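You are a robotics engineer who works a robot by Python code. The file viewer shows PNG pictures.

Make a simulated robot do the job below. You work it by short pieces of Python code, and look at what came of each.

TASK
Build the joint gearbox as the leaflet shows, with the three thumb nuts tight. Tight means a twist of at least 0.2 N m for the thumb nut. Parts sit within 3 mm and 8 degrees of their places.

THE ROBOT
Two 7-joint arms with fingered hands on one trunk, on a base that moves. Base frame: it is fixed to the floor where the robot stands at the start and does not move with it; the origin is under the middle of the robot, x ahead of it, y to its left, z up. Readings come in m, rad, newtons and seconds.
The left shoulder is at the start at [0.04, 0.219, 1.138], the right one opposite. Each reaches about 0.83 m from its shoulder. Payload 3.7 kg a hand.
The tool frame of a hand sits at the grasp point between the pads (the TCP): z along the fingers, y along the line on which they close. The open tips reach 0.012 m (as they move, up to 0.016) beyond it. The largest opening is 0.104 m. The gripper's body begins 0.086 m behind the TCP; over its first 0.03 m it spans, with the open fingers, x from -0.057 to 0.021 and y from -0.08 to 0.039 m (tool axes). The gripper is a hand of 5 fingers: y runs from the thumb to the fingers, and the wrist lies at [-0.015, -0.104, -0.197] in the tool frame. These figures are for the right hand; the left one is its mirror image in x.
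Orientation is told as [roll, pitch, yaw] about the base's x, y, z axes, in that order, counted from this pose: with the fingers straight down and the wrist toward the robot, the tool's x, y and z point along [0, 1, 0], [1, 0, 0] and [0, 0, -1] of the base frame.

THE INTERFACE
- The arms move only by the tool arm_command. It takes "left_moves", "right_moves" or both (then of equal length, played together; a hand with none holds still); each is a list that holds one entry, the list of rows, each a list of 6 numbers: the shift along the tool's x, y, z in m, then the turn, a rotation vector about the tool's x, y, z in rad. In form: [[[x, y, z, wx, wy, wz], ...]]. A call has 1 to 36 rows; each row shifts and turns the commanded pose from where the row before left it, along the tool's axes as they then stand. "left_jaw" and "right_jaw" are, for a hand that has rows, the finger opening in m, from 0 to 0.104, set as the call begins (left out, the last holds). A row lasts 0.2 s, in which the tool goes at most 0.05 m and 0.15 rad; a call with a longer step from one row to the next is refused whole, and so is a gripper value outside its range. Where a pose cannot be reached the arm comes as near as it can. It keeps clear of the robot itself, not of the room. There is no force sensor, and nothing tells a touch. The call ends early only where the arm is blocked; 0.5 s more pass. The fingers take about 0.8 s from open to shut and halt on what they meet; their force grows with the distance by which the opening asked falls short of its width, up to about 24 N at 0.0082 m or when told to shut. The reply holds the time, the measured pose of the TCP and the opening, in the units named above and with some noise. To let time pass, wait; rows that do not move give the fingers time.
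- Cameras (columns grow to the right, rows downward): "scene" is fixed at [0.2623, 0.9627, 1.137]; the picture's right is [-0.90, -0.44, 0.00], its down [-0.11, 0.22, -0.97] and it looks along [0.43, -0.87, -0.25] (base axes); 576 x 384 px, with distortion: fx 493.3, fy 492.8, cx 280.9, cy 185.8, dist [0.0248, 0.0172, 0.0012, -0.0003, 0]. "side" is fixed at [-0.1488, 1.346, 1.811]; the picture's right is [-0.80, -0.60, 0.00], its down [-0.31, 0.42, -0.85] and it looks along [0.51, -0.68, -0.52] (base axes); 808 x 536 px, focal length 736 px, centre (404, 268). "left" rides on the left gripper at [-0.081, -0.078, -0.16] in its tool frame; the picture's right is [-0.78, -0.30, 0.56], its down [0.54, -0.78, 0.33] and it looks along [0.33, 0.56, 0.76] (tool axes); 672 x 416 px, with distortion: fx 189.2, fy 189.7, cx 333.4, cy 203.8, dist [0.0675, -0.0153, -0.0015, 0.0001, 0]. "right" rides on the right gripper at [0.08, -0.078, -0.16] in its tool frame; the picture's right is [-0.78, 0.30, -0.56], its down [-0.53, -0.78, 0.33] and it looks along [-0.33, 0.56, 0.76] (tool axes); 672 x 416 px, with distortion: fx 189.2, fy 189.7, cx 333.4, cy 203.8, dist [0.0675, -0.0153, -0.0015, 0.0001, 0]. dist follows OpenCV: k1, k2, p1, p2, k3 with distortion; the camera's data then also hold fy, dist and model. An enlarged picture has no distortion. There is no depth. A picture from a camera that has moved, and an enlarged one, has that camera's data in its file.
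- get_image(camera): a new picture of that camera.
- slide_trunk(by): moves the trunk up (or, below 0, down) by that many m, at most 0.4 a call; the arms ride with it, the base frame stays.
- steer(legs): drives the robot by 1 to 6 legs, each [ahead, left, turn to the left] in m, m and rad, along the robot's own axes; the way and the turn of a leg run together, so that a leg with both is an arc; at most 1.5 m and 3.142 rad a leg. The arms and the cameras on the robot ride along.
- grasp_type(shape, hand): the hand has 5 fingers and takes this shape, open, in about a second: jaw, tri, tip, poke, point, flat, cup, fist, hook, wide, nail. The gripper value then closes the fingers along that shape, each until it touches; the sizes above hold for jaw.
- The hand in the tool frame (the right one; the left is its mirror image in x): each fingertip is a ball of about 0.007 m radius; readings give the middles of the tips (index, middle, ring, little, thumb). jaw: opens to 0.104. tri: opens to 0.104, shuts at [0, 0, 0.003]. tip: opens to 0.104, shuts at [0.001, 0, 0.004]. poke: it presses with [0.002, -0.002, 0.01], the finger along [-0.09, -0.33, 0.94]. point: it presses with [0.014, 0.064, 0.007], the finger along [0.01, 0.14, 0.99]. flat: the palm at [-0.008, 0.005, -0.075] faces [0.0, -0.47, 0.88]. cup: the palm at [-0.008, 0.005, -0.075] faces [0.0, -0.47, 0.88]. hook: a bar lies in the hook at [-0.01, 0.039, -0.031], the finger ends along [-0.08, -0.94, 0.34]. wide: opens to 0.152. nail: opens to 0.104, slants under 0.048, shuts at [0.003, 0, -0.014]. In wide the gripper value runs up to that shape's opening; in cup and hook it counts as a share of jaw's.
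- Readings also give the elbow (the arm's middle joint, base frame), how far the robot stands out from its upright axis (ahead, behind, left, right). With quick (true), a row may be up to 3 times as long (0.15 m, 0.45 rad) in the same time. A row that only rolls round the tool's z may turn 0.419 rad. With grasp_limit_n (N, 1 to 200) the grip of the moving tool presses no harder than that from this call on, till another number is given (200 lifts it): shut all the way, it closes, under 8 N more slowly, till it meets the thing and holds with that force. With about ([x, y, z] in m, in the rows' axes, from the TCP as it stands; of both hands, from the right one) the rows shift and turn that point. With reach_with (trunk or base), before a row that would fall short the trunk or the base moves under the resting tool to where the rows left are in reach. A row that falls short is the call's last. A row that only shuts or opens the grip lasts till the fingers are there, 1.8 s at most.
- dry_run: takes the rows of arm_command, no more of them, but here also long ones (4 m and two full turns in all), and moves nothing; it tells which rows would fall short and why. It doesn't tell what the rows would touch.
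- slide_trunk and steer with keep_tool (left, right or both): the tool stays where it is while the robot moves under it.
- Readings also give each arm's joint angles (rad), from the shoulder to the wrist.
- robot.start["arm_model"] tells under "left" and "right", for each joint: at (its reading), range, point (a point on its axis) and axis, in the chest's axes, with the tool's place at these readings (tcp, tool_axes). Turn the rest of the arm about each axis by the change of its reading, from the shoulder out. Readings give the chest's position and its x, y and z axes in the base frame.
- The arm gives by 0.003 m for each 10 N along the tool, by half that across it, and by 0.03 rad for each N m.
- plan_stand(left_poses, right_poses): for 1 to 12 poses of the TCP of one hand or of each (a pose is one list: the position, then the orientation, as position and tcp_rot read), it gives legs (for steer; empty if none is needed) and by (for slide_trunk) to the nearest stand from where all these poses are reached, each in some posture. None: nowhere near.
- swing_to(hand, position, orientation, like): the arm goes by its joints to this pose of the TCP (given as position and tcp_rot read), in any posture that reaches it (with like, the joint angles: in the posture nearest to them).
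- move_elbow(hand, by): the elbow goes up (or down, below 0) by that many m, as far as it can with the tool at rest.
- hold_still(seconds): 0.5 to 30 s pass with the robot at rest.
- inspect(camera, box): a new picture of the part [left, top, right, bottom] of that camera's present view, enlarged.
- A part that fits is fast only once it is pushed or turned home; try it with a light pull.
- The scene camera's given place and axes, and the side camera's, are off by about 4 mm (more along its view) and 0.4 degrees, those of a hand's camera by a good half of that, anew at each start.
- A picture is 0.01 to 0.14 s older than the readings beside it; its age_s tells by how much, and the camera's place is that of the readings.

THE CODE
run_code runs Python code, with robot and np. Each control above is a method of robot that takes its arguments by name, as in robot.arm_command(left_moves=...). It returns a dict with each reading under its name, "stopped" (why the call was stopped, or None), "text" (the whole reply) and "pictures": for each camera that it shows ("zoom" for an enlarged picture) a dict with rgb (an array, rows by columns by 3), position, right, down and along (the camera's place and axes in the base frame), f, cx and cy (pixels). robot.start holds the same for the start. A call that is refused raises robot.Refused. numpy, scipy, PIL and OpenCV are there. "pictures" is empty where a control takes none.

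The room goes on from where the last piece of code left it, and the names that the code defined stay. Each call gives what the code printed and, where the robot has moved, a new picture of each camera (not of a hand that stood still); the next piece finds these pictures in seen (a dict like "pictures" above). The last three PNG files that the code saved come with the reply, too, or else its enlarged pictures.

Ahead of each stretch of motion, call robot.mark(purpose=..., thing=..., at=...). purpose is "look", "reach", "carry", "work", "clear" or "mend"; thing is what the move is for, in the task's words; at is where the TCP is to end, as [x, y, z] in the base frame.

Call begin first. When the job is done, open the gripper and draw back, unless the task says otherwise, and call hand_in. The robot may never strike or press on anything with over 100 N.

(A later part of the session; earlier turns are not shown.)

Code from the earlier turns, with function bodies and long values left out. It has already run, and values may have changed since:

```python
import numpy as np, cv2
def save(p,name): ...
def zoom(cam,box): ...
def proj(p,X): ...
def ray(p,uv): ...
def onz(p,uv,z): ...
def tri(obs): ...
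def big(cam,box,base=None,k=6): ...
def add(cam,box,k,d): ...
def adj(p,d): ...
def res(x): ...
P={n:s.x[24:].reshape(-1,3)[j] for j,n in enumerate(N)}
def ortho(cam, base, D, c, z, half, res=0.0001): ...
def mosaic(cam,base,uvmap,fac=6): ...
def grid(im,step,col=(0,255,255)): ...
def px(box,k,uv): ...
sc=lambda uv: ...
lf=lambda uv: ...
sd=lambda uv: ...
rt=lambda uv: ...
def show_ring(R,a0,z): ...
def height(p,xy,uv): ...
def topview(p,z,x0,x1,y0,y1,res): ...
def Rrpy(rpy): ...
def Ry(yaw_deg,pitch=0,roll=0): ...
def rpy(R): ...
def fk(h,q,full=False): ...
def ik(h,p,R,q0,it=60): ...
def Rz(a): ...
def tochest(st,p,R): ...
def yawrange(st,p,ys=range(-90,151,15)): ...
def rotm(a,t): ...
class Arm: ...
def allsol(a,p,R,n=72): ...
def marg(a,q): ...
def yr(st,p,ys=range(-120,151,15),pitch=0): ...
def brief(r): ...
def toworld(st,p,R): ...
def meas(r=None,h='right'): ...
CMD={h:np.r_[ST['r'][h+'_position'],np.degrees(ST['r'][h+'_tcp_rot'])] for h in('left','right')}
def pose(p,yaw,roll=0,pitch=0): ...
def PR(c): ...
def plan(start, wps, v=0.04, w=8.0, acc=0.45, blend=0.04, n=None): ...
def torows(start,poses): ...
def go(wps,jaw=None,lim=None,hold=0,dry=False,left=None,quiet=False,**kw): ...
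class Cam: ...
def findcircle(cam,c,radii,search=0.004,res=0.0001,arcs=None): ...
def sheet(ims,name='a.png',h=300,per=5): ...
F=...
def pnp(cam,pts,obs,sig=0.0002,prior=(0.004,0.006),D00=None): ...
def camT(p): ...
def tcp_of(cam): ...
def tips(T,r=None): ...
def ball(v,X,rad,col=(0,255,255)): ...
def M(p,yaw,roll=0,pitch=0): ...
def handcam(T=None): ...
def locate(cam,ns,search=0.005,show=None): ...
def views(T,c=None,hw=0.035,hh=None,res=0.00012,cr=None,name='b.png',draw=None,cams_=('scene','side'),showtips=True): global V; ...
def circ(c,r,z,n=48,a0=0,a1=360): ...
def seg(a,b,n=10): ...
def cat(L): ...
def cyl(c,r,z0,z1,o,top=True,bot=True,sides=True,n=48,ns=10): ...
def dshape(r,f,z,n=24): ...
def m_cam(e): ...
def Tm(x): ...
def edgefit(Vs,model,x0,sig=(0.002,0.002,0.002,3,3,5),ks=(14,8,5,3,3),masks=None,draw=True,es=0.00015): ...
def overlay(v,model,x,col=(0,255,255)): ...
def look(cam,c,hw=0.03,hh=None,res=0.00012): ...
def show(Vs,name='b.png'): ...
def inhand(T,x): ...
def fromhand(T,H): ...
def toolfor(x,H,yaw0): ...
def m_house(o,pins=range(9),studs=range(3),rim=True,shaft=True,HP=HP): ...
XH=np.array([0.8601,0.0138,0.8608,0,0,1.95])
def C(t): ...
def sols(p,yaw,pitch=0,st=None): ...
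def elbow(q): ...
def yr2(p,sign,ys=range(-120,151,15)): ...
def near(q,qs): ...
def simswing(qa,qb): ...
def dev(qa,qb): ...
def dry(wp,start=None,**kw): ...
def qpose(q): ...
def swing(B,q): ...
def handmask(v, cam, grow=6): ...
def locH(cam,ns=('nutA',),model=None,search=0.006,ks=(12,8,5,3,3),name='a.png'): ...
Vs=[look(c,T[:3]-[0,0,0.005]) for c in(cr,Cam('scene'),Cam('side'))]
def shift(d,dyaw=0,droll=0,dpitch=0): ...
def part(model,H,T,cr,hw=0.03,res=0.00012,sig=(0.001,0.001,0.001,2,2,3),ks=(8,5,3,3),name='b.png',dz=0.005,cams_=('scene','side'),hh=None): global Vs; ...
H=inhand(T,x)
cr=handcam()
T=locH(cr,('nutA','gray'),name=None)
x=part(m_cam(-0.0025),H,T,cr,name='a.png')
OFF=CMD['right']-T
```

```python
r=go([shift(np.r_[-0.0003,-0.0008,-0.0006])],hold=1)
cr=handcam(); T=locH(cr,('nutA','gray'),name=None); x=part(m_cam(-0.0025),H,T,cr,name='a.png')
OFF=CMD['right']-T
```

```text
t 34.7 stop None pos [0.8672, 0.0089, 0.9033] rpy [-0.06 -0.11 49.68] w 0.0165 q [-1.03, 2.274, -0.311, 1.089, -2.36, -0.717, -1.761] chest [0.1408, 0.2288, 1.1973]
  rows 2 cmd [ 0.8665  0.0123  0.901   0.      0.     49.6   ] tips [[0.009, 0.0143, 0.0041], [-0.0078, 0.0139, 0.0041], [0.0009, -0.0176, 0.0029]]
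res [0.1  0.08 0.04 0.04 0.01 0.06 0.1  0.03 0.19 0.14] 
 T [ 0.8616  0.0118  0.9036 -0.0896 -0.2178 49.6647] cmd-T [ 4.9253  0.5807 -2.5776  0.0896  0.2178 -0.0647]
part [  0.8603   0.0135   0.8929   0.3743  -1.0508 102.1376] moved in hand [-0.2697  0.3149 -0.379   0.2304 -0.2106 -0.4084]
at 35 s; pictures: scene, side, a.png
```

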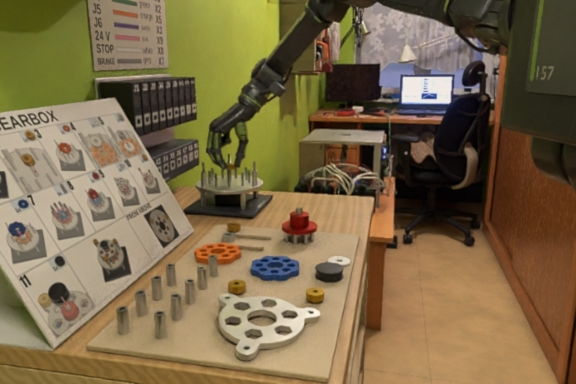

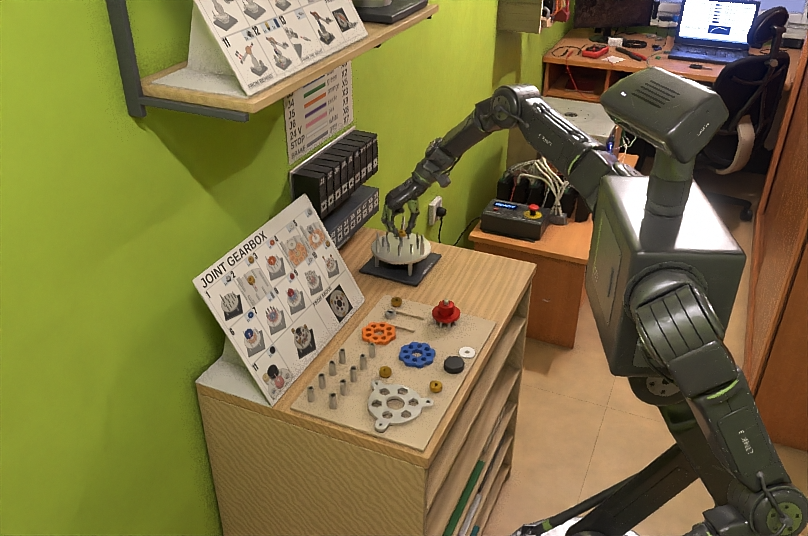

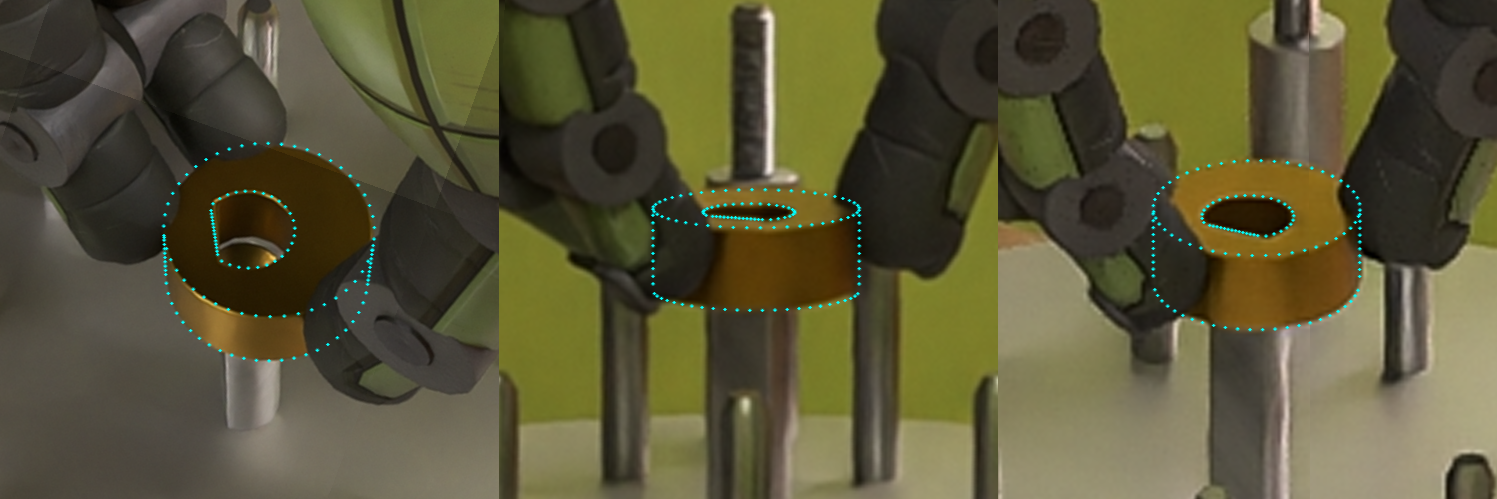

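```python
r=go([shift(np.r_[0.0001,0.0002,-0.006])],v=0.003)
cr=handcam(); T=locH(cr,('nutA','gray'),name=None); x=part(m_cam(-0.0025),H,T,cr,ks=(14,8,5,3,3),sig=(0.002,0.002,0.003,5,5,5))
```

```text
t 35.7 stop None pos [0.867, 0.0109, 0.8975] rpy [-0.06 -0.11 49.68] w 0.0164 q [-1.052, 2.271, -0.293, 1.079, -2.356, -0.714, -1.768] chest [0.1408, 0.2288, 1.1973]
  rows 4 cmd [ 0.8666  0.0125  0.895   0.      0.     49.6   ] tips [[0.0088, 0.014, 0.0037], [-0.0078, 0.0139, 0.0041], [0.0009, -0.0176, 0.0029]]
res [0.08 0.07 0.04 0.03 0.01 0.04 0.08 0.02 0.21 0.14] 
 T [ 0.8619  0.0122  0.8977 -0.0831 -0.2148 49.6861] cmd-T [ 4.6734  0.3536 -2.7316  0.0831  0.2148 -0.0861]
part [  0.8605   0.0139   0.8871   0.7972  -1.7648 100.8871] moved in hand [-0.411   0.3197 -0.3492  0.647  -0.9212 -1.6801]
at 36 s; pictures: scene, right, side, b.png
```

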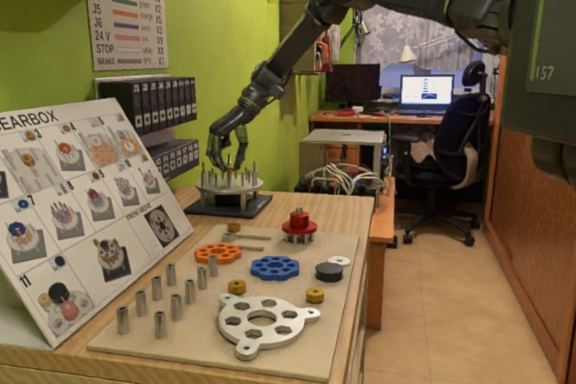

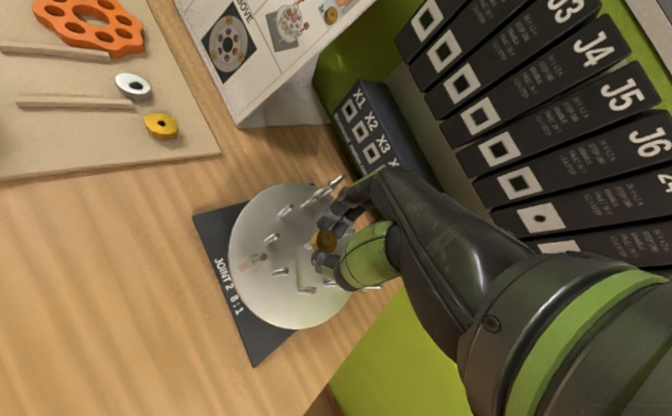

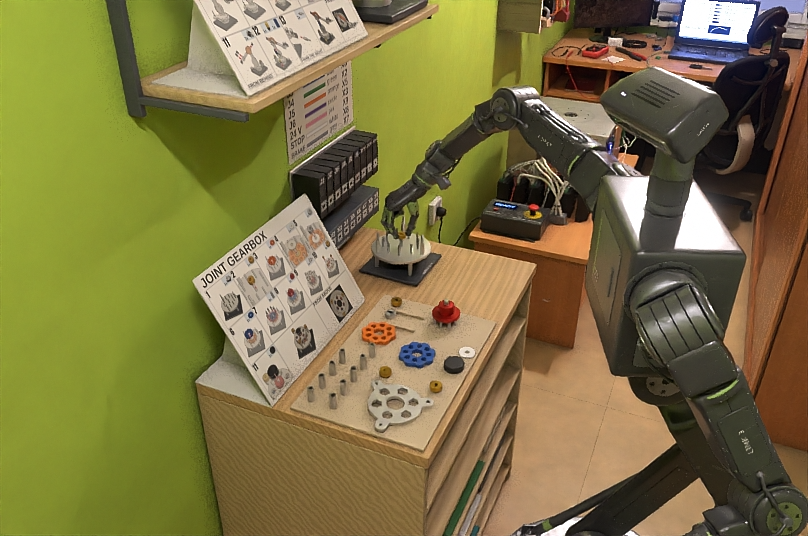

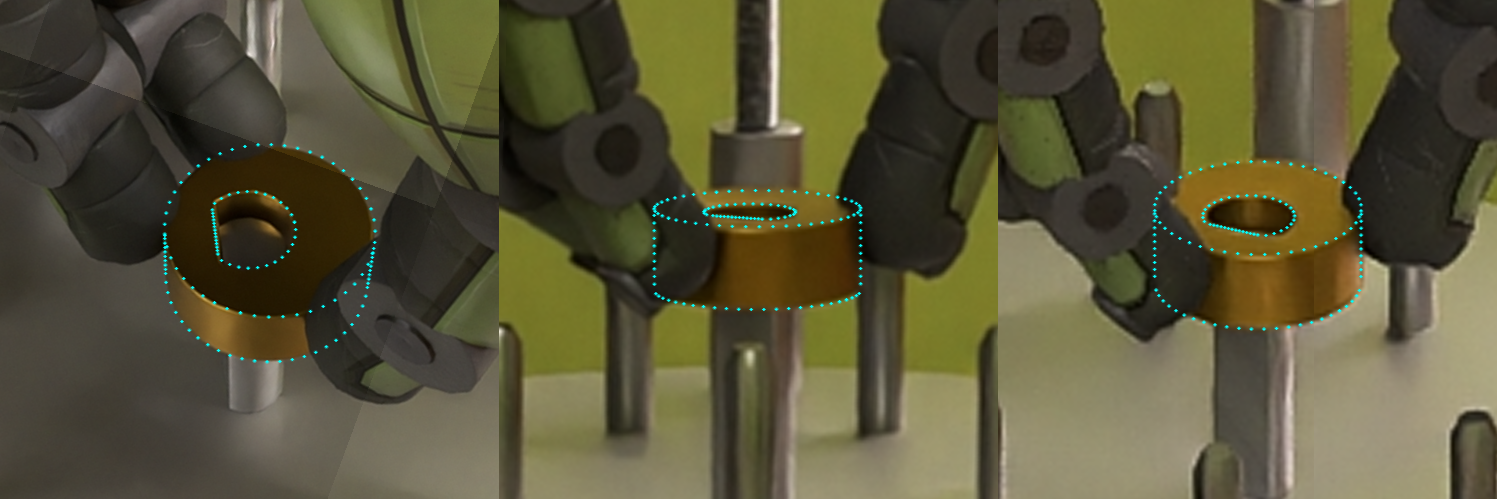

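```python
r=go([shift(np.r_[-0.0002,0.0,-0.0145])],v=0.006)
robot.mark(purpose='clear',thing='brass eccentric cam',at=[0.861,0.012,0.945])
r=go([],hold=1,jaw=0.029)
cr=handcam(); T=locH(cr,('nutA','gray'),name=None)
Vs=[look(c,XH[:3]+[0,0,0.018],0.05,0.035,res=0.00017) for c in [cr,Cam('scene'),Cam('side')]]; show(Vs)
```

```text
t 36.8 stop None pos [0.8665, 0.0101, 0.8828] rpy [-0.06 -0.11 49.68] w 0.0163 q [-1.101, 2.257, -0.257, 1.065, -2.342, -0.702, -1.789] chest [0.1408, 0.2287, 1.1973]
  rows 4 cmd [ 0.8664  0.0125  0.8805  0.      0.     49.6   ] tips [[0.0088, 0.014, 0.0037], [-0.0078, 0.0139, 0.0041], [0.0, -0.0177, 0.0032]]
t 38.1 stop None pos [0.8666, 0.0099, 0.8829] rpy [-0.06 -0.11 49.68] w 0.0275 q [-1.101, 2.257, -0.257, 1.063, -2.344, -0.702, -1.789] chest [0.1407, 0.2288, 1.1973]
  rows 1 cmd [ 0.8664  0.0125  0.8805  0.      0.     49.6   ] tips [[0.009, 0.0227, 0.0044], [-0.0078, 0.0211, 0.0041], [0.0, -0.0222, 0.0027]]
res [0.08 0.08 0.05 0.03 0.02 0.03 0.09 0.03 0.22 0.13] 
 T [ 0.8613  0.0121  0.8835 -0.0788 -0.2307 49.6491] cmd-T [ 5.1115  0.4761 -3.0487  0.0788  0.2307 -0.0491]
at 38 s; pictures: scene, right, side, b.png
```

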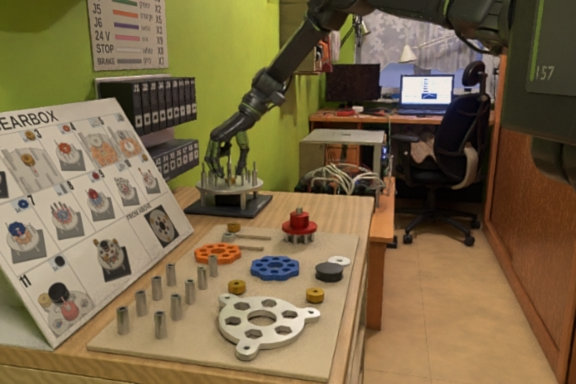

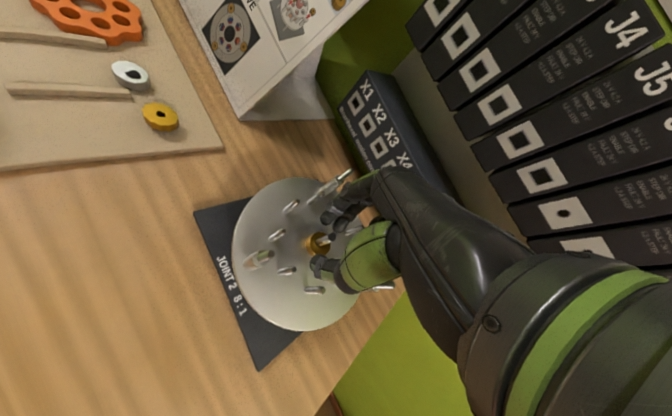

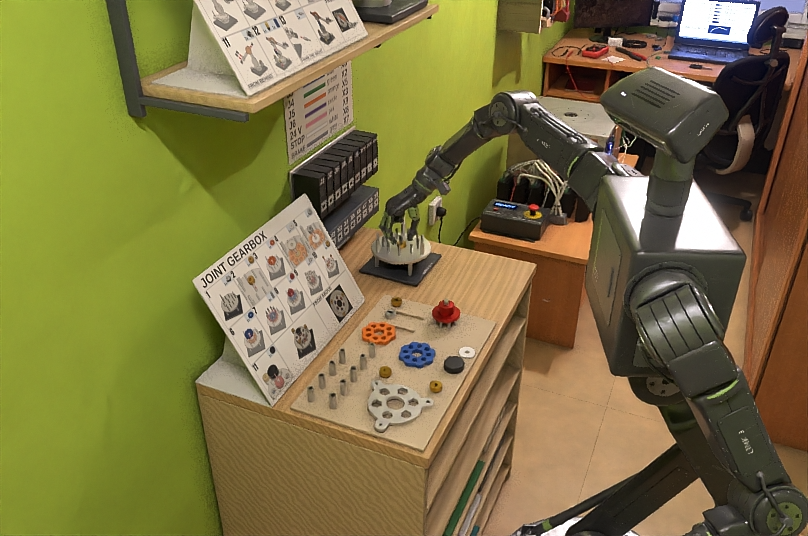

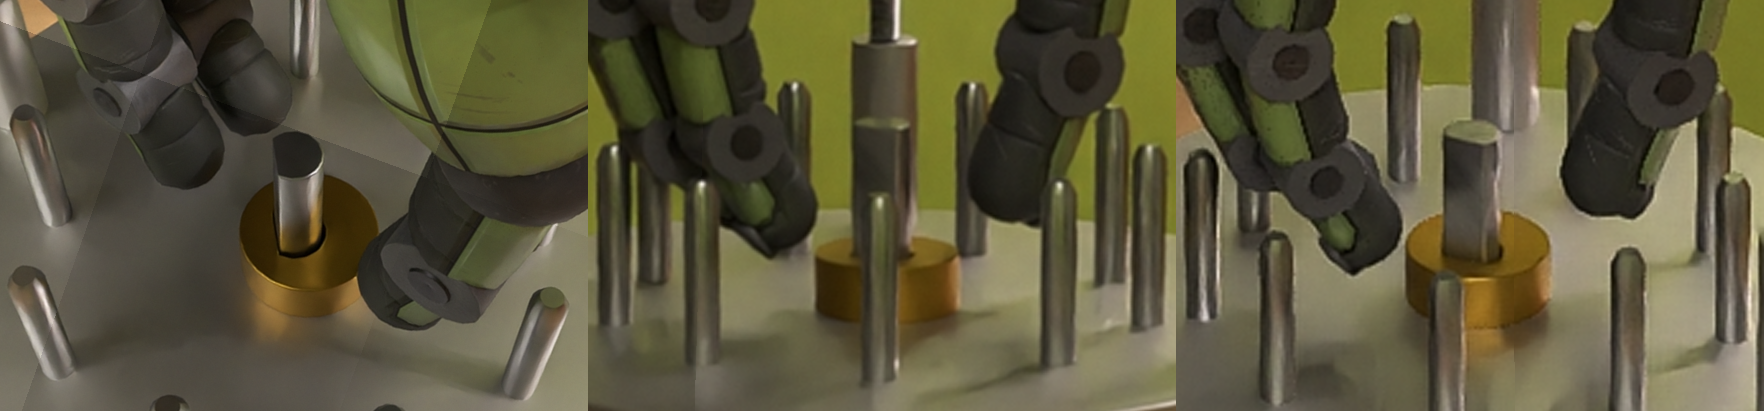

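```python
Vs=[look(c,XH[:3]+[0,0,0.008],0.025,0.02,res=0.0001) for c in [cr,Cam('scene'),Cam('side')]]
xb=edgefit(Vs,m_cam(-0.0025),[XH[0],XH[1],0.861,0,0,102],sig=(0.001,0.001,0.001,1,1,5),ks=(10,6,4,3)); print(xb); show(Vs,'a.png')
p,R=Tm(xb); CB=p+R@[-0.0025,0,0]; print('cam centre',CB)
OFF=CMD['right']-T
wp=[(shift(np.r_[0,0,0.07]),0.025),M((0.74,0.07,1.0),35,pitch=-10)]
print(dry(wp,v=0.03,w=5,blend=0.025))
```

```text
[  0.8602   0.0135   0.8601   0.1904  -0.6041 100.1912]
cam centre [0.8606 0.0111 0.8601]
(9, 'every row is in reach')
at 38 s; pictures: scene, side, a.png
```

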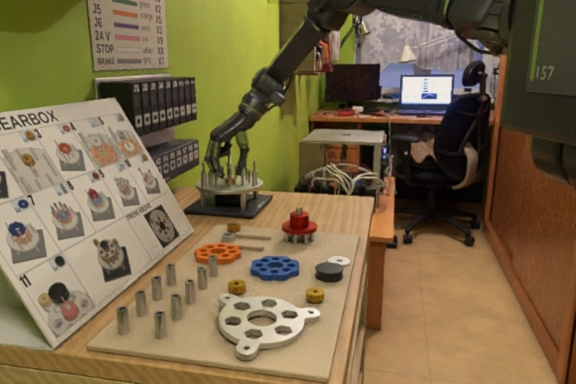

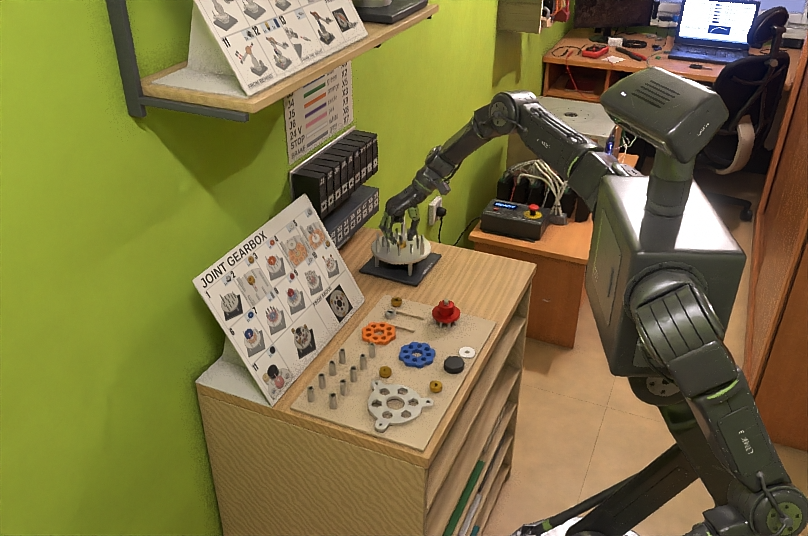

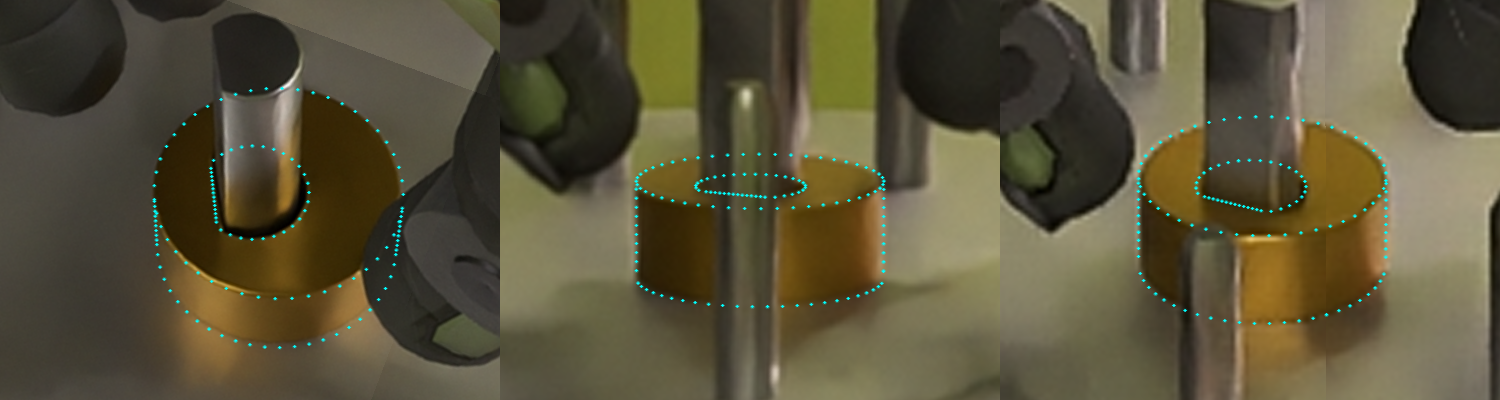

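```python
robot.mark(purpose='reach',thing='orange cycloid disc',at=[0.707,0.297,0.82])
r=go(wp,v=0.03,w=5,blend=0.025)
qa=np.array(r['right_joint angles'])
for tgt,yw,pt in [((0.68,0.22,0.98),17,0),((0.70,0.12,1.02),25,-15),((0.66,0.25,0.95),17,0)]:
    qs=sols(tgt,yw,pt); qs=qs[(qs[:,5]<0)&(qs[:,4]>0)&(qs[:,2]<0.3)&(qs[:,0]>0)&(qs[:,1]<1.57)]; print(tgt)
    for qb in qs[::2]:
        d,ps=dev(qa,qb); print('  ',np.round(qb,2),np.round(elbow(qb),2),round(d,3),ps.max(0),ps.min(0))
```

```text
t 41.0 stop None pos [0.7443, 0.0679, 0.9999] rpy [ 0.34 -9.85 35.07] w 0.0275 q [0.04, 2.164, -0.653, 2.023, -2.234, 0.049, -2.023] chest [0.1405, 0.2275, 1.1973]
  rows 9 cmd [  0.7451   0.0705   0.997    0.     -10.      35.    ] tips [[0.0077, 0.0215, 0.0038], [-0.0078, 0.0211, 0.0041], [0.0, -0.0222, 0.0027]]
(0.68, 0.22, 0.98)
   [ 2.24  1.16 -2.43  2.22  0.95 -1.11  1.52] [ 0.56 -0.1   1.27] 0.133 [0.8123 0.2261 1.1123] [0.6803 0.067  0.9806]
   [ 1.67  1.28 -1.76  2.22  0.9  -1.3   1.36] [ 0.56 -0.12  1.21] 0.175 [0.8329 0.2192 1.1576] [0.6803 0.067  0.9806]
   [ 0.95  1.23 -0.95  2.22  0.83 -1.49  1.2 ] [ 0.55 -0.11  1.14] 0.215 [0.84   0.2191 1.1926] [0.6804 0.067  0.9805]
   [ 0.6   1.05 -0.49  2.22  0.73 -1.66  1.03] [ 0.54 -0.1   1.07] 0.241 [0.8389 0.2191 1.219 ] [0.6804 0.067  0.9803]
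   [ 0.46  0.84 -0.24  2.22  0.6  -1.81  0.84] [ 0.52 -0.06  1.01] 0.26 [0.834  0.2275 1.2409] [0.6804 0.067  0.9802]
   [ 0.41  0.62 -0.08  2.22  0.43 -1.93  0.62] [ 0.5  -0.01  0.97] 0.276 [0.8253 0.2395 1.2625] [0.6803 0.067  0.98  ]
   [ 0.41  0.39  0.06  2.22  0.23 -2.01  0.37] [0.48 0.04 0.94] 0.294 [0.8123 0.2495 1.2851] [0.6803 0.067  0.9799]
(0.7, 0.12, 1.02)
(0.66, 0.25, 0.95)
   [ 2.11  1.01 -2.42  2.23  0.85 -1.11  1.74] [ 0.58 -0.06  1.28] 0.12 [0.7958 0.2688 1.0866] [0.6604 0.067  0.9508]
   [ 1.72  1.14 -1.94  2.23  0.81 -1.29  1.56] [ 0.58 -0.08  1.21] 0.151 [0.815  0.2494 1.1262] [0.6604 0.067  0.9507]
   [ 1.16  1.15 -1.3   2.23  0.75 -1.46  1.38] [ 0.57 -0.09  1.15] 0.186 [0.8285 0.2493 1.1589] [0.6605 0.067  0.9506]
   [ 0.73  1.04 -0.78  2.23  0.65 -1.61  1.2 ] [ 0.55 -0.08  1.08] 0.212 [0.8307 0.2493 1.1808] [0.6605 0.067  0.9505]
   [ 0.51  0.85 -0.47  2.23  0.53 -1.75  1.  ] [ 0.53 -0.06  1.02] 0.232 [0.8276 0.2492 1.2017] [0.6605 0.067  0.9503]
   [ 0.4   0.64 -0.26  2.23  0.38 -1.86  0.77] [ 0.5  -0.02  0.97] 0.248 [0.821  0.2492 1.2213] [0.6604 0.067  0.9502]
   [ 0.35  0.42 -0.1   2.23  0.21 -1.93  0.53] [0.47 0.03 0.93] 0.263 [0.8112 0.2492 1.2409] [0.6604 0.067  0.9501]
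   [ 0.34  0.19  0.03  2.23  0.01 -1.95  0.27] [0.43 0.09 0.91] 0.278 [0.7984 0.2564 1.2615] [0.6603 0.067  0.9499]
at 41 s; pictures: scene, right, side
```

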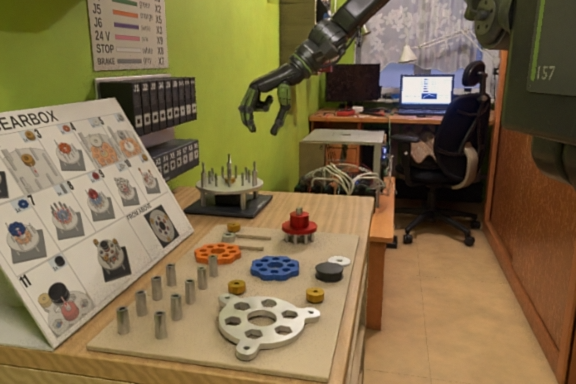

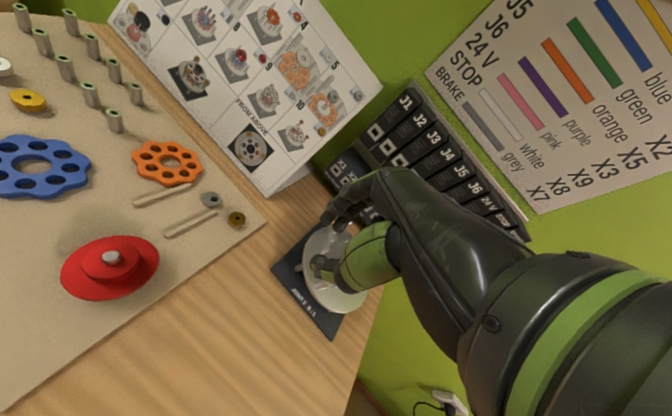

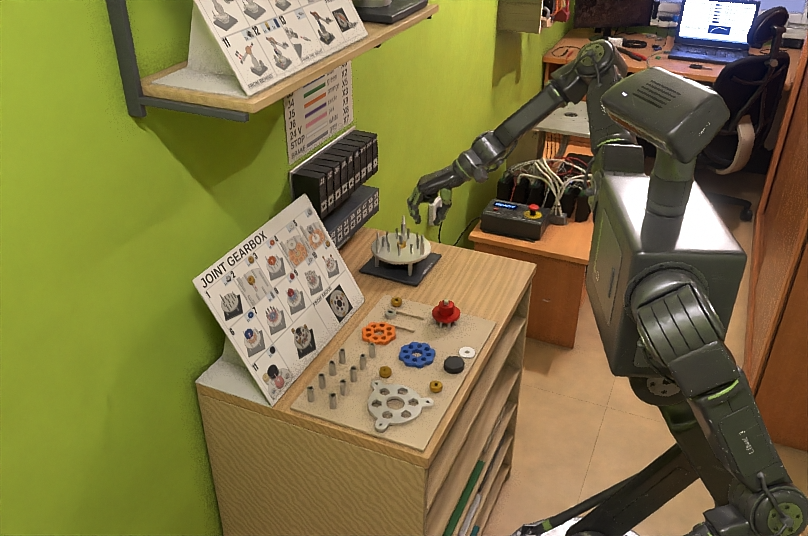

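```python
B=M((0.675,0.275,0.95),17)
qs=sols(B[:3],17); qb=near(np.array([1.5,1.15,-1.7,2.23,0.8,-1.35,1.5]),qs); print(qb,dev(qa,qb)[0],dev(qa,qb)[1].max(0))
ok=swing(B,qb)
```

```text
[ 1.4364  1.0777 -1.6065  2.1148  0.7923 -1.3612  1.4484] 0.166241915910695 [0.8407 0.2748 1.1387]
t 45.8 stop None pos [0.6797, 0.277, 0.948] rpy [ 0.17 -0.06 17.02] w 0.0275 q [1.34, 1.084, -1.497, 2.119, 0.771, -1.382, 1.417] chest [0.1399, 0.2293, 1.2001]
[[0.0077, 0.0215, 0.0038], [-0.0078, 0.0211, 0.0041], [-0.0253, -0.0074, -0.0553], [-0.0362, -0.0078, -0.0623], [0.0, -0.0222, 0.0027]] [ 0.6801  0.2755  0.947   0.      0.     17.    ]
at 46 s; pictures: scene, right, side
```

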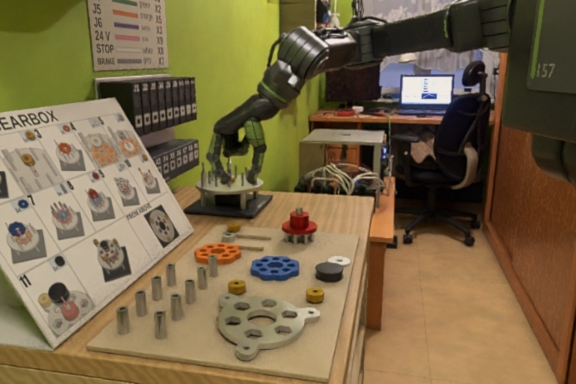

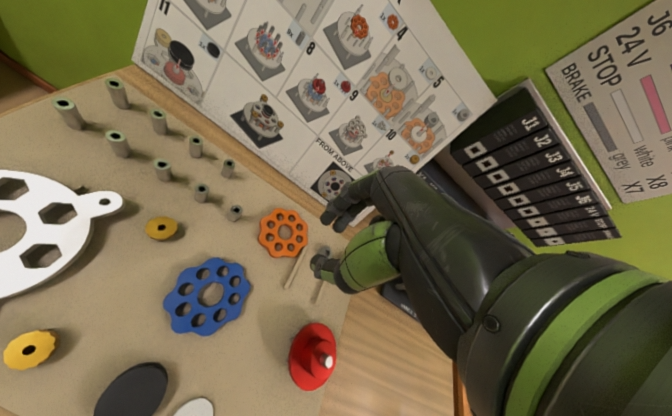

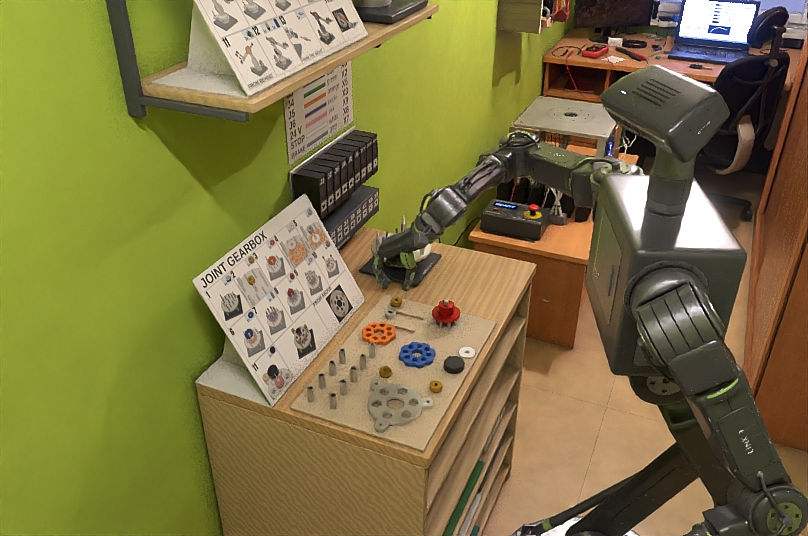

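```python
def cycl(lobe_at_x,n=160,R=0.0456,e=0.0025,rr=0.0076):
    t=np.linspace(0,2*np.pi,n,endpoint=False); s_=1 if lobe_at_x else -1
    z=R*np.exp(1j*t)+s_*e*np.exp(9j*t); dz=1j*(R*np.exp(1j*t)+9*s_*e*np.exp(9j*t)); tn=dz/abs(dz); z=z+1j*tn*rr
    return np.c_[z.real,z.imag],np.c_[tn.real,tn.imag]
def m_disc(lobe,holes=True):
    xy,tn=cycl(lobe); nr=np.c_[tn[:,1],-tn[:,0]]
    def f(o):
        L=[(np.c_[xy,np.full(len(xy),0.010)],np.c_[tn,np.zeros(len(xy))]),circ((0,0),0.013,0.010,40)]
        d=o[:2]-xy; vis=(d*nr).sum(1)/np.linalg.norm(d,axis=1)>0.45
        L.append((np.c_[xy[vis],np.zeros(vis.sum())],np.c_[tn[vis],np.zeros(vis.sum())]))
        if holes:
            for k in range(8): L.append(circ((0.0254*np.cos(k*np.pi/4),0.0254*np.sin(k*np.pi/4)),0.0065,0.010,16))
        return cat(L)
    return f
for i in range(1,10): F['R%d'%i]=(np.r_[P['R%d'%i][:2],0.8419],[0.003,0.0068])
r=robot.grasp_type(shape='tip',hand='right'); brief(r); print(r['right_fingertips'])
cr=handcam(); T=locate(cr,['orange','blue','nutB','nutC','R1','R6','R4'],show='a.png'); OFF=CMD['right']-T
Vs=[look(c,[0.7069,0.2997,0.815],0.048,0.04,res=0.00017) for c in(cr,Cam('scene'),Cam('side'))]
xo=edgefit(Vs,m_disc(True),[0.7069,0.2997,0.810,0,0,19.3],ks=(6,4,3)); print(xo); show(Vs)
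Vs=[look(c,[0.5918,0.31,0.815],0.048,0.04,res=0.00017) for c in(cr,Cam('scene'),Cam('side'))]
xbl=edgefit(Vs,m_disc(False),[0.5918,0.31,0.810,0,0,24.2],ks=(6,4,3)); print(xbl); show(Vs,'c.png')
```

```text
t 46.7 stop None pos [0.6802, 0.2768, 0.9479] rpy [ 0.17  0.   17.13] w 0.0977 q [1.34, 1.086, -1.497, 2.119, 0.771, -1.382, 1.415] chest [0.14, 0.2294, 1.2001]
[[0.0001, 0.0571, 0.0026], [-0.0086, -0.0029, -0.0449], [-0.0253, -0.0074, -0.0553], [-0.0362, -0.0078, -0.0623], [0.0012, -0.059, 0.0023]]
{'orange': 0.06, 'blue': 0.02, 'nutB': 0.07, 'nutC': 0.08, 'R1': 0.06, 'R6': 0.04, 'R4': 0.07} 
 T [ 0.6763  0.2772  0.9473  0.179  -0.3167 17.0038] cmd-T [ 3.8426 -1.6802 -0.3048 -0.179   0.3167 -0.0038]
[ 0.7069  0.2997  0.81    0.013   0.0299 19.3315]
[ 0.5918  0.31    0.81    0.1144 -0.006  24.4754]
at 47 s; pictures: scene, right, side, a.png, b.png, c.png
```

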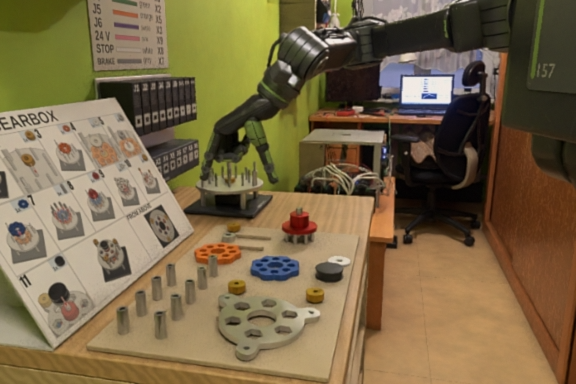

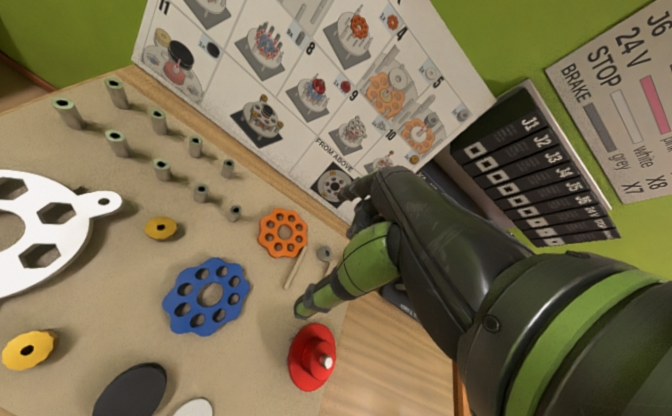

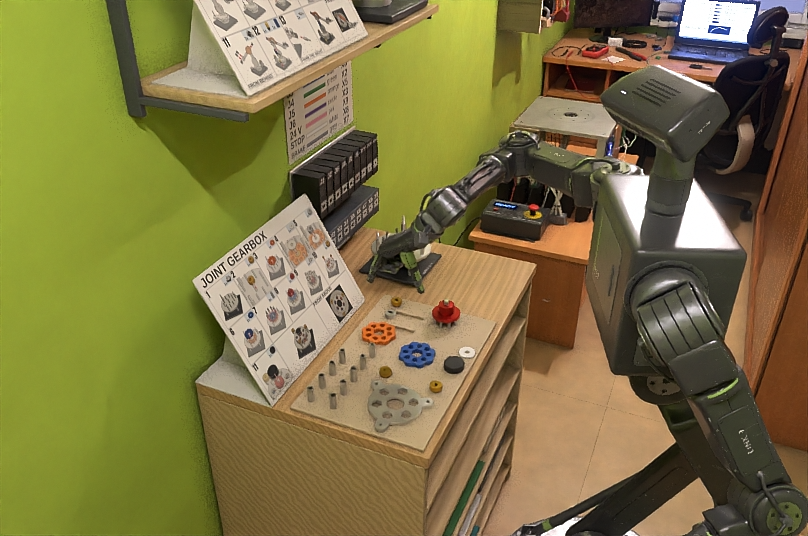

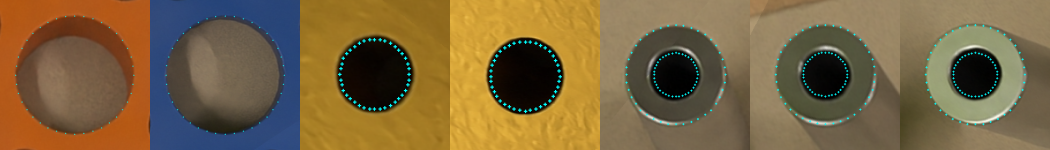

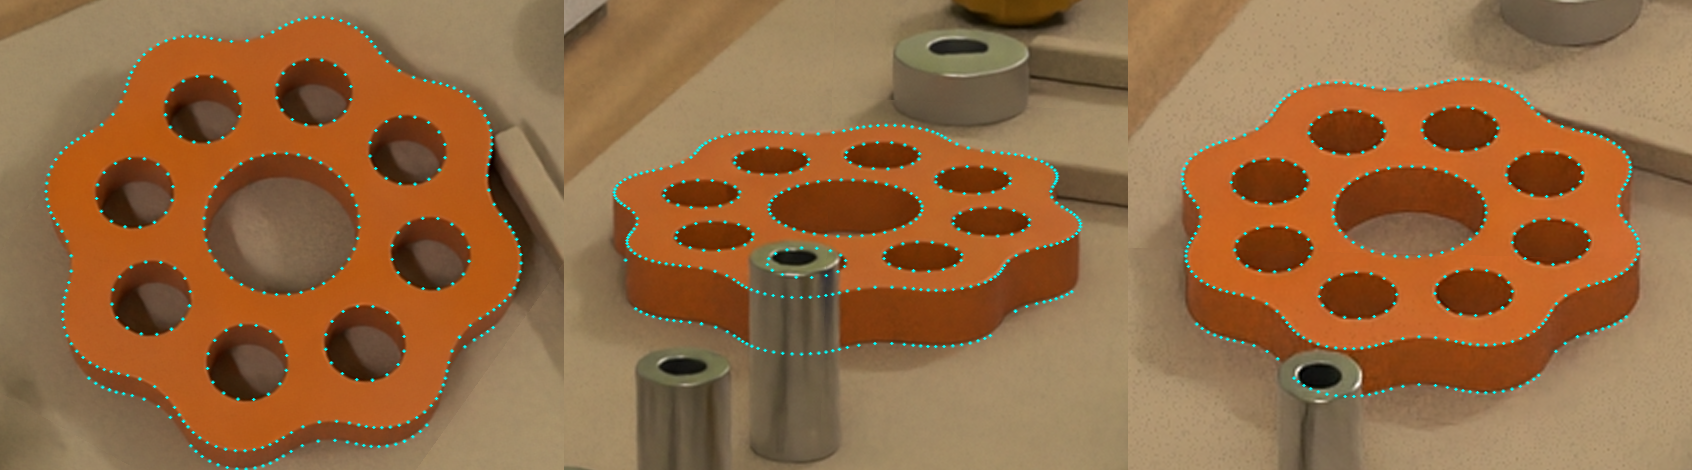

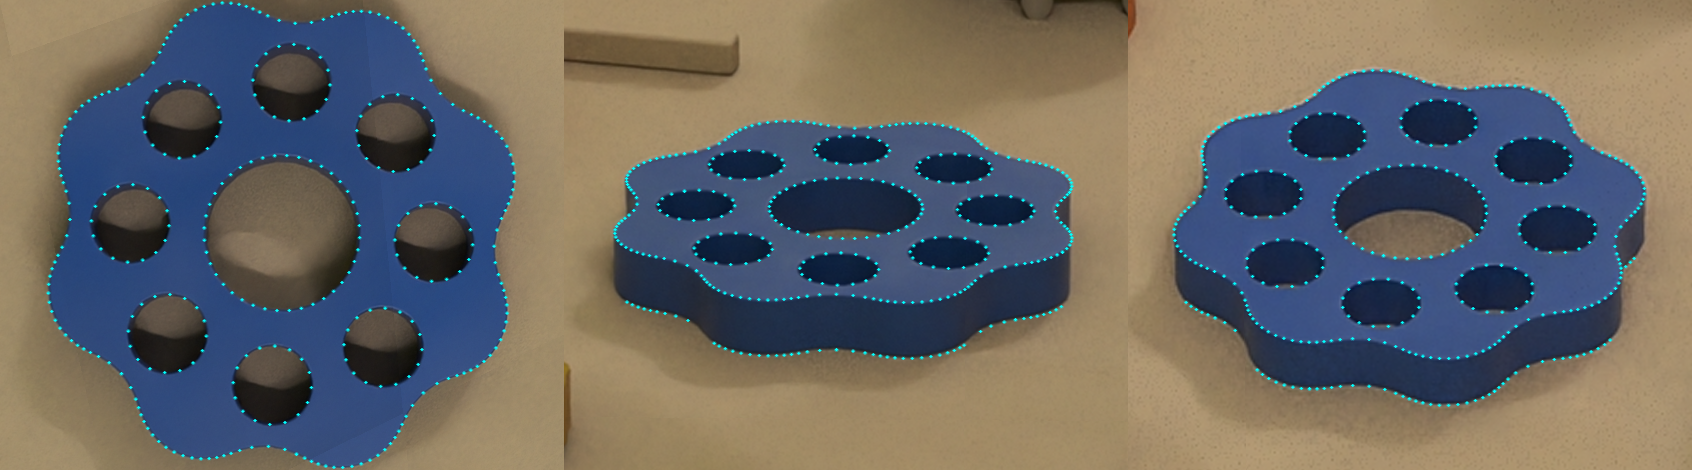

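```python
def dirv(a): return np.array([np.cos(np.radians(a)),np.sin(np.radians(a)),0])
yw=xo[5]-2.5; g=xo[:3]+0.0034*dirv(yw-90)+0.001*dirv(yw)
r=go([M((g[0],g[1],0.865),yw),(M((g[0],g[1],0.8235),yw),0.015)],jaw=0.093,v=0.035,blend=0.03)
cr=handcam(); T=locate(cr,['orange','blue','nutB','R1','R6','R4']); OFF=CMD['right']-T; print(g)
views(T,c=T[:3]+[0,0,0.015],hw=0.07,hh=0.045,res=0.00016,cams_=('scene','side'))
```

```text
t 48.8 stop None pos [0.7123, 0.2949, 0.8221] rpy [ 0.17  0.   17.13] w 0.0936 q [1.175, 0.942, -1.641, 1.82, 0.55, -1.122, 1.506] chest [0.141, 0.2288, 1.1964]
  rows 7 cmd [ 0.7127  0.2951  0.8232  0.      0.     16.8315] tips [[0.0001, 0.0526, 0.0043], [-0.0092, -0.0037, -0.047], [0.0001, -0.0539, 0.0032]]
{'orange': 0.16, 'blue': 0.17, 'nutB': 0.15, 'R1': 0.03, 'R6': 0.08, 'R4': 0.28} 
 T [ 0.7078  0.2959  0.8229  0.204  -0.155  17.1094] cmd-T [ 4.963  -0.7497  0.3124 -0.204   0.155  -0.2779]
[0.7089 0.2968 0.81  ]
at 49 s; pictures: scene, right, side, b.png
```

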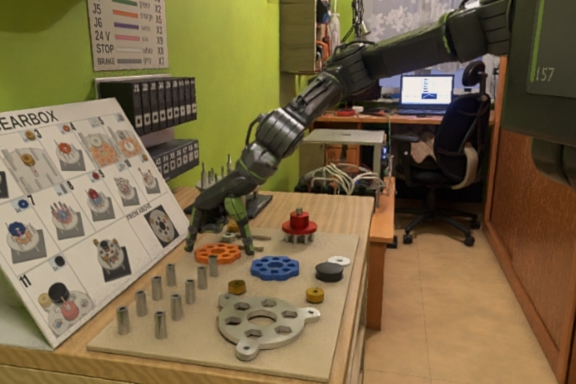

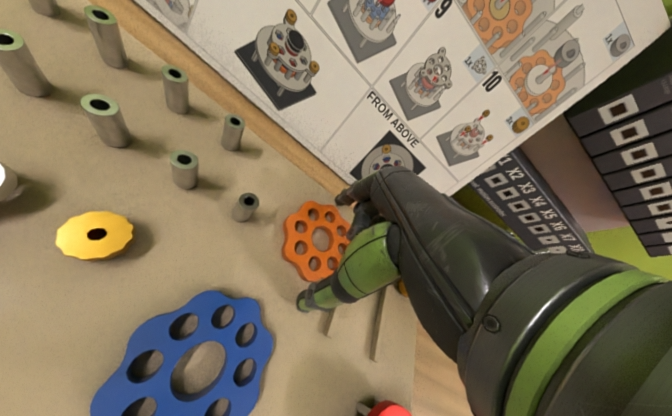

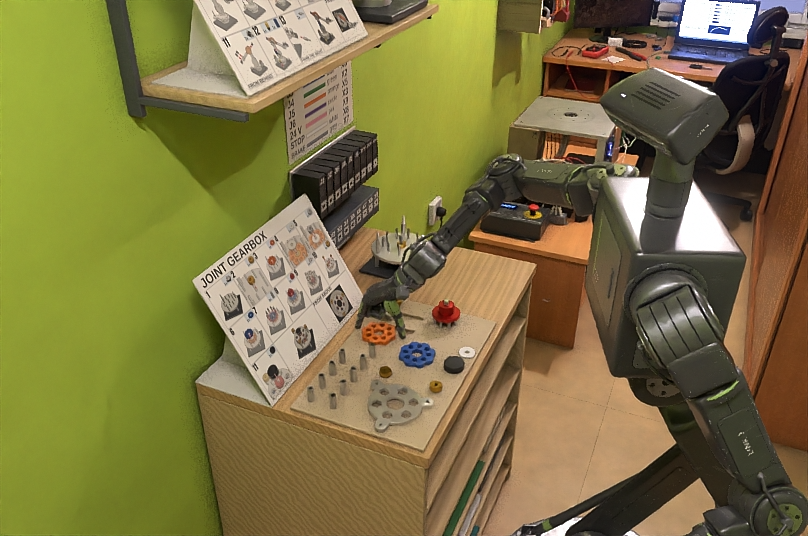

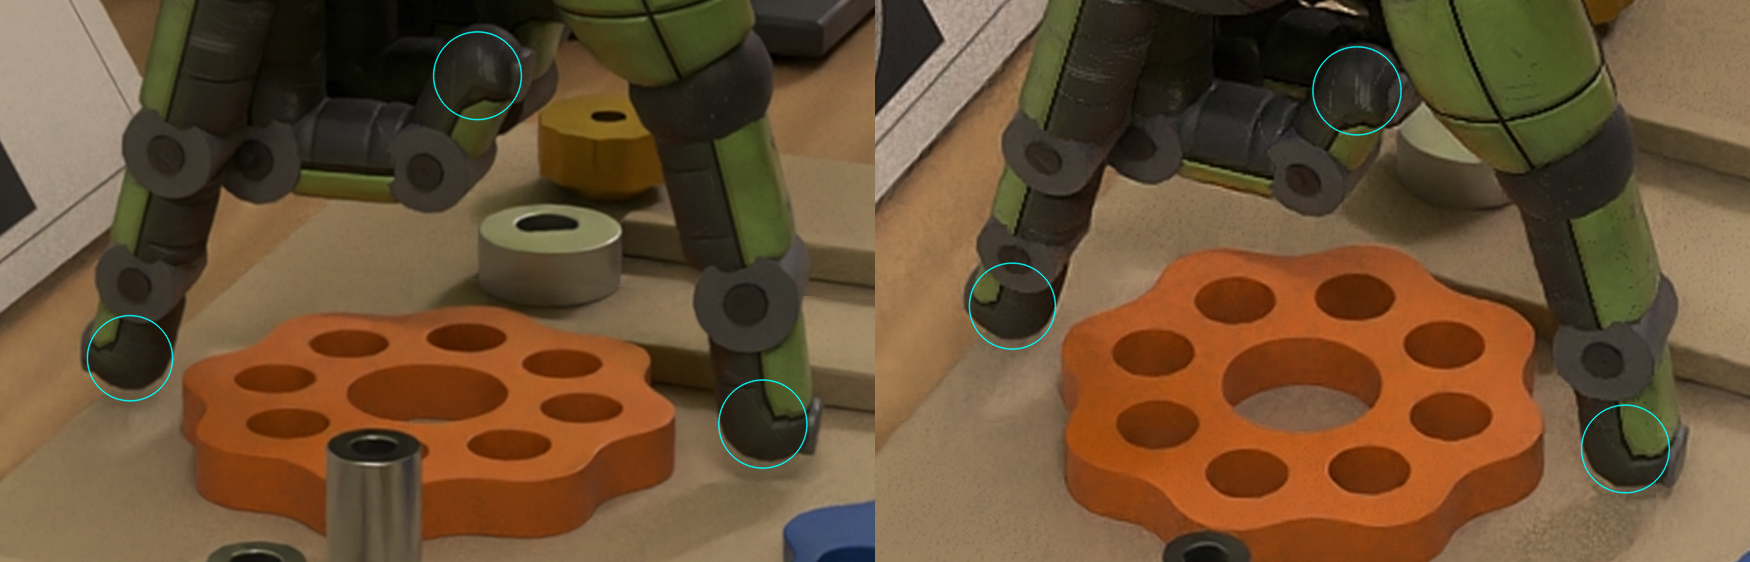

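```python
r=go([M((g[0]-0.0003,g[1]-0.0001,0.8197),yw,pitch=-0.1)],hold=1)
cr=handcam(); T=locate(cr,['orange','blue','nutB','R1','R6','R4'])
r=go([],hold=1,jaw=0.0,lim=7)
cr=handcam(T); T=locate(cr,['blue','nutB','R1','R6','R4']); H=inhand(T,xo)
x=part(m_disc(True),H,T,cr,hw=0.058,hh=0.04,res=0.00019,ks=(10,6,4,3)); H=inhand(T,x); p,R=Tm(x); print((tips(T)[[0,4]]-p)@R)
```

```text
t 49.8 stop None pos [0.7139, 0.2957, 0.8198] rpy [ 0.17  0.   17.13] w 0.0936 q [1.169, 0.937, -1.641, 1.813, 0.546, -1.117, 1.506] chest [0.1411, 0.2289, 1.1964]
  rows 2 cmd [ 0.7135  0.2959  0.82    0.     -0.1    16.8315] tips [[0.0001, 0.0526, 0.0043], [-0.0092, -0.0037, -0.047], [0.0001, -0.0539, 0.0032]]
{'orange': 0.16, 'blue': 0.12, 'nutB': 0.16, 'R1': 0.06, 'R6': 0.08, 'R4': 0.29} 
 T [ 0.7087  0.2967  0.821   0.2191 -0.3032 17.1158] cmd-T [ 4.8839 -0.7185 -0.9727 -0.2191  0.2032 -0.2842]
t 50.9 stop None pos [0.7139, 0.2957, 0.8197] rpy [ 0.17  0.   17.13] w 0.0782 q [1.169, 0.937, -1.641, 1.813, 0.546, -1.119, 1.506] chest [0.1411, 0.2289, 1.1964]
  rows 1 cmd [ 0.7135  0.2959  0.82    0.     -0.1    16.8315] tips [[0.0002, 0.0458, 0.004], [-0.0087, -0.004, -0.0494], [-0.0001, -0.0431, 0.0034]]
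{'blue': 0.07, 'nutB': 0.13, 'R1': 0.06, 'R6': 0.22, 'R4': 0.23} 
 T [ 0.7086  0.2966  0.8206  0.3243 -0.2907 17.1605] cmd-T [ 4.903  -0.6454 -0.587  -0.3243  0.1907 -0.3289]
part [ 0.7082  0.3008  0.8102 -0.0201  0.0302 20.2472] moved in hand [ 1.2393  1.1009  0.1768 -0.0331  0.0003  0.9157]
[[ 0.0447 -0.0064  0.0067]
 [-0.0441 -0.0019  0.0068]]
at 51 s; pictures: scene, right, side, b.png
```

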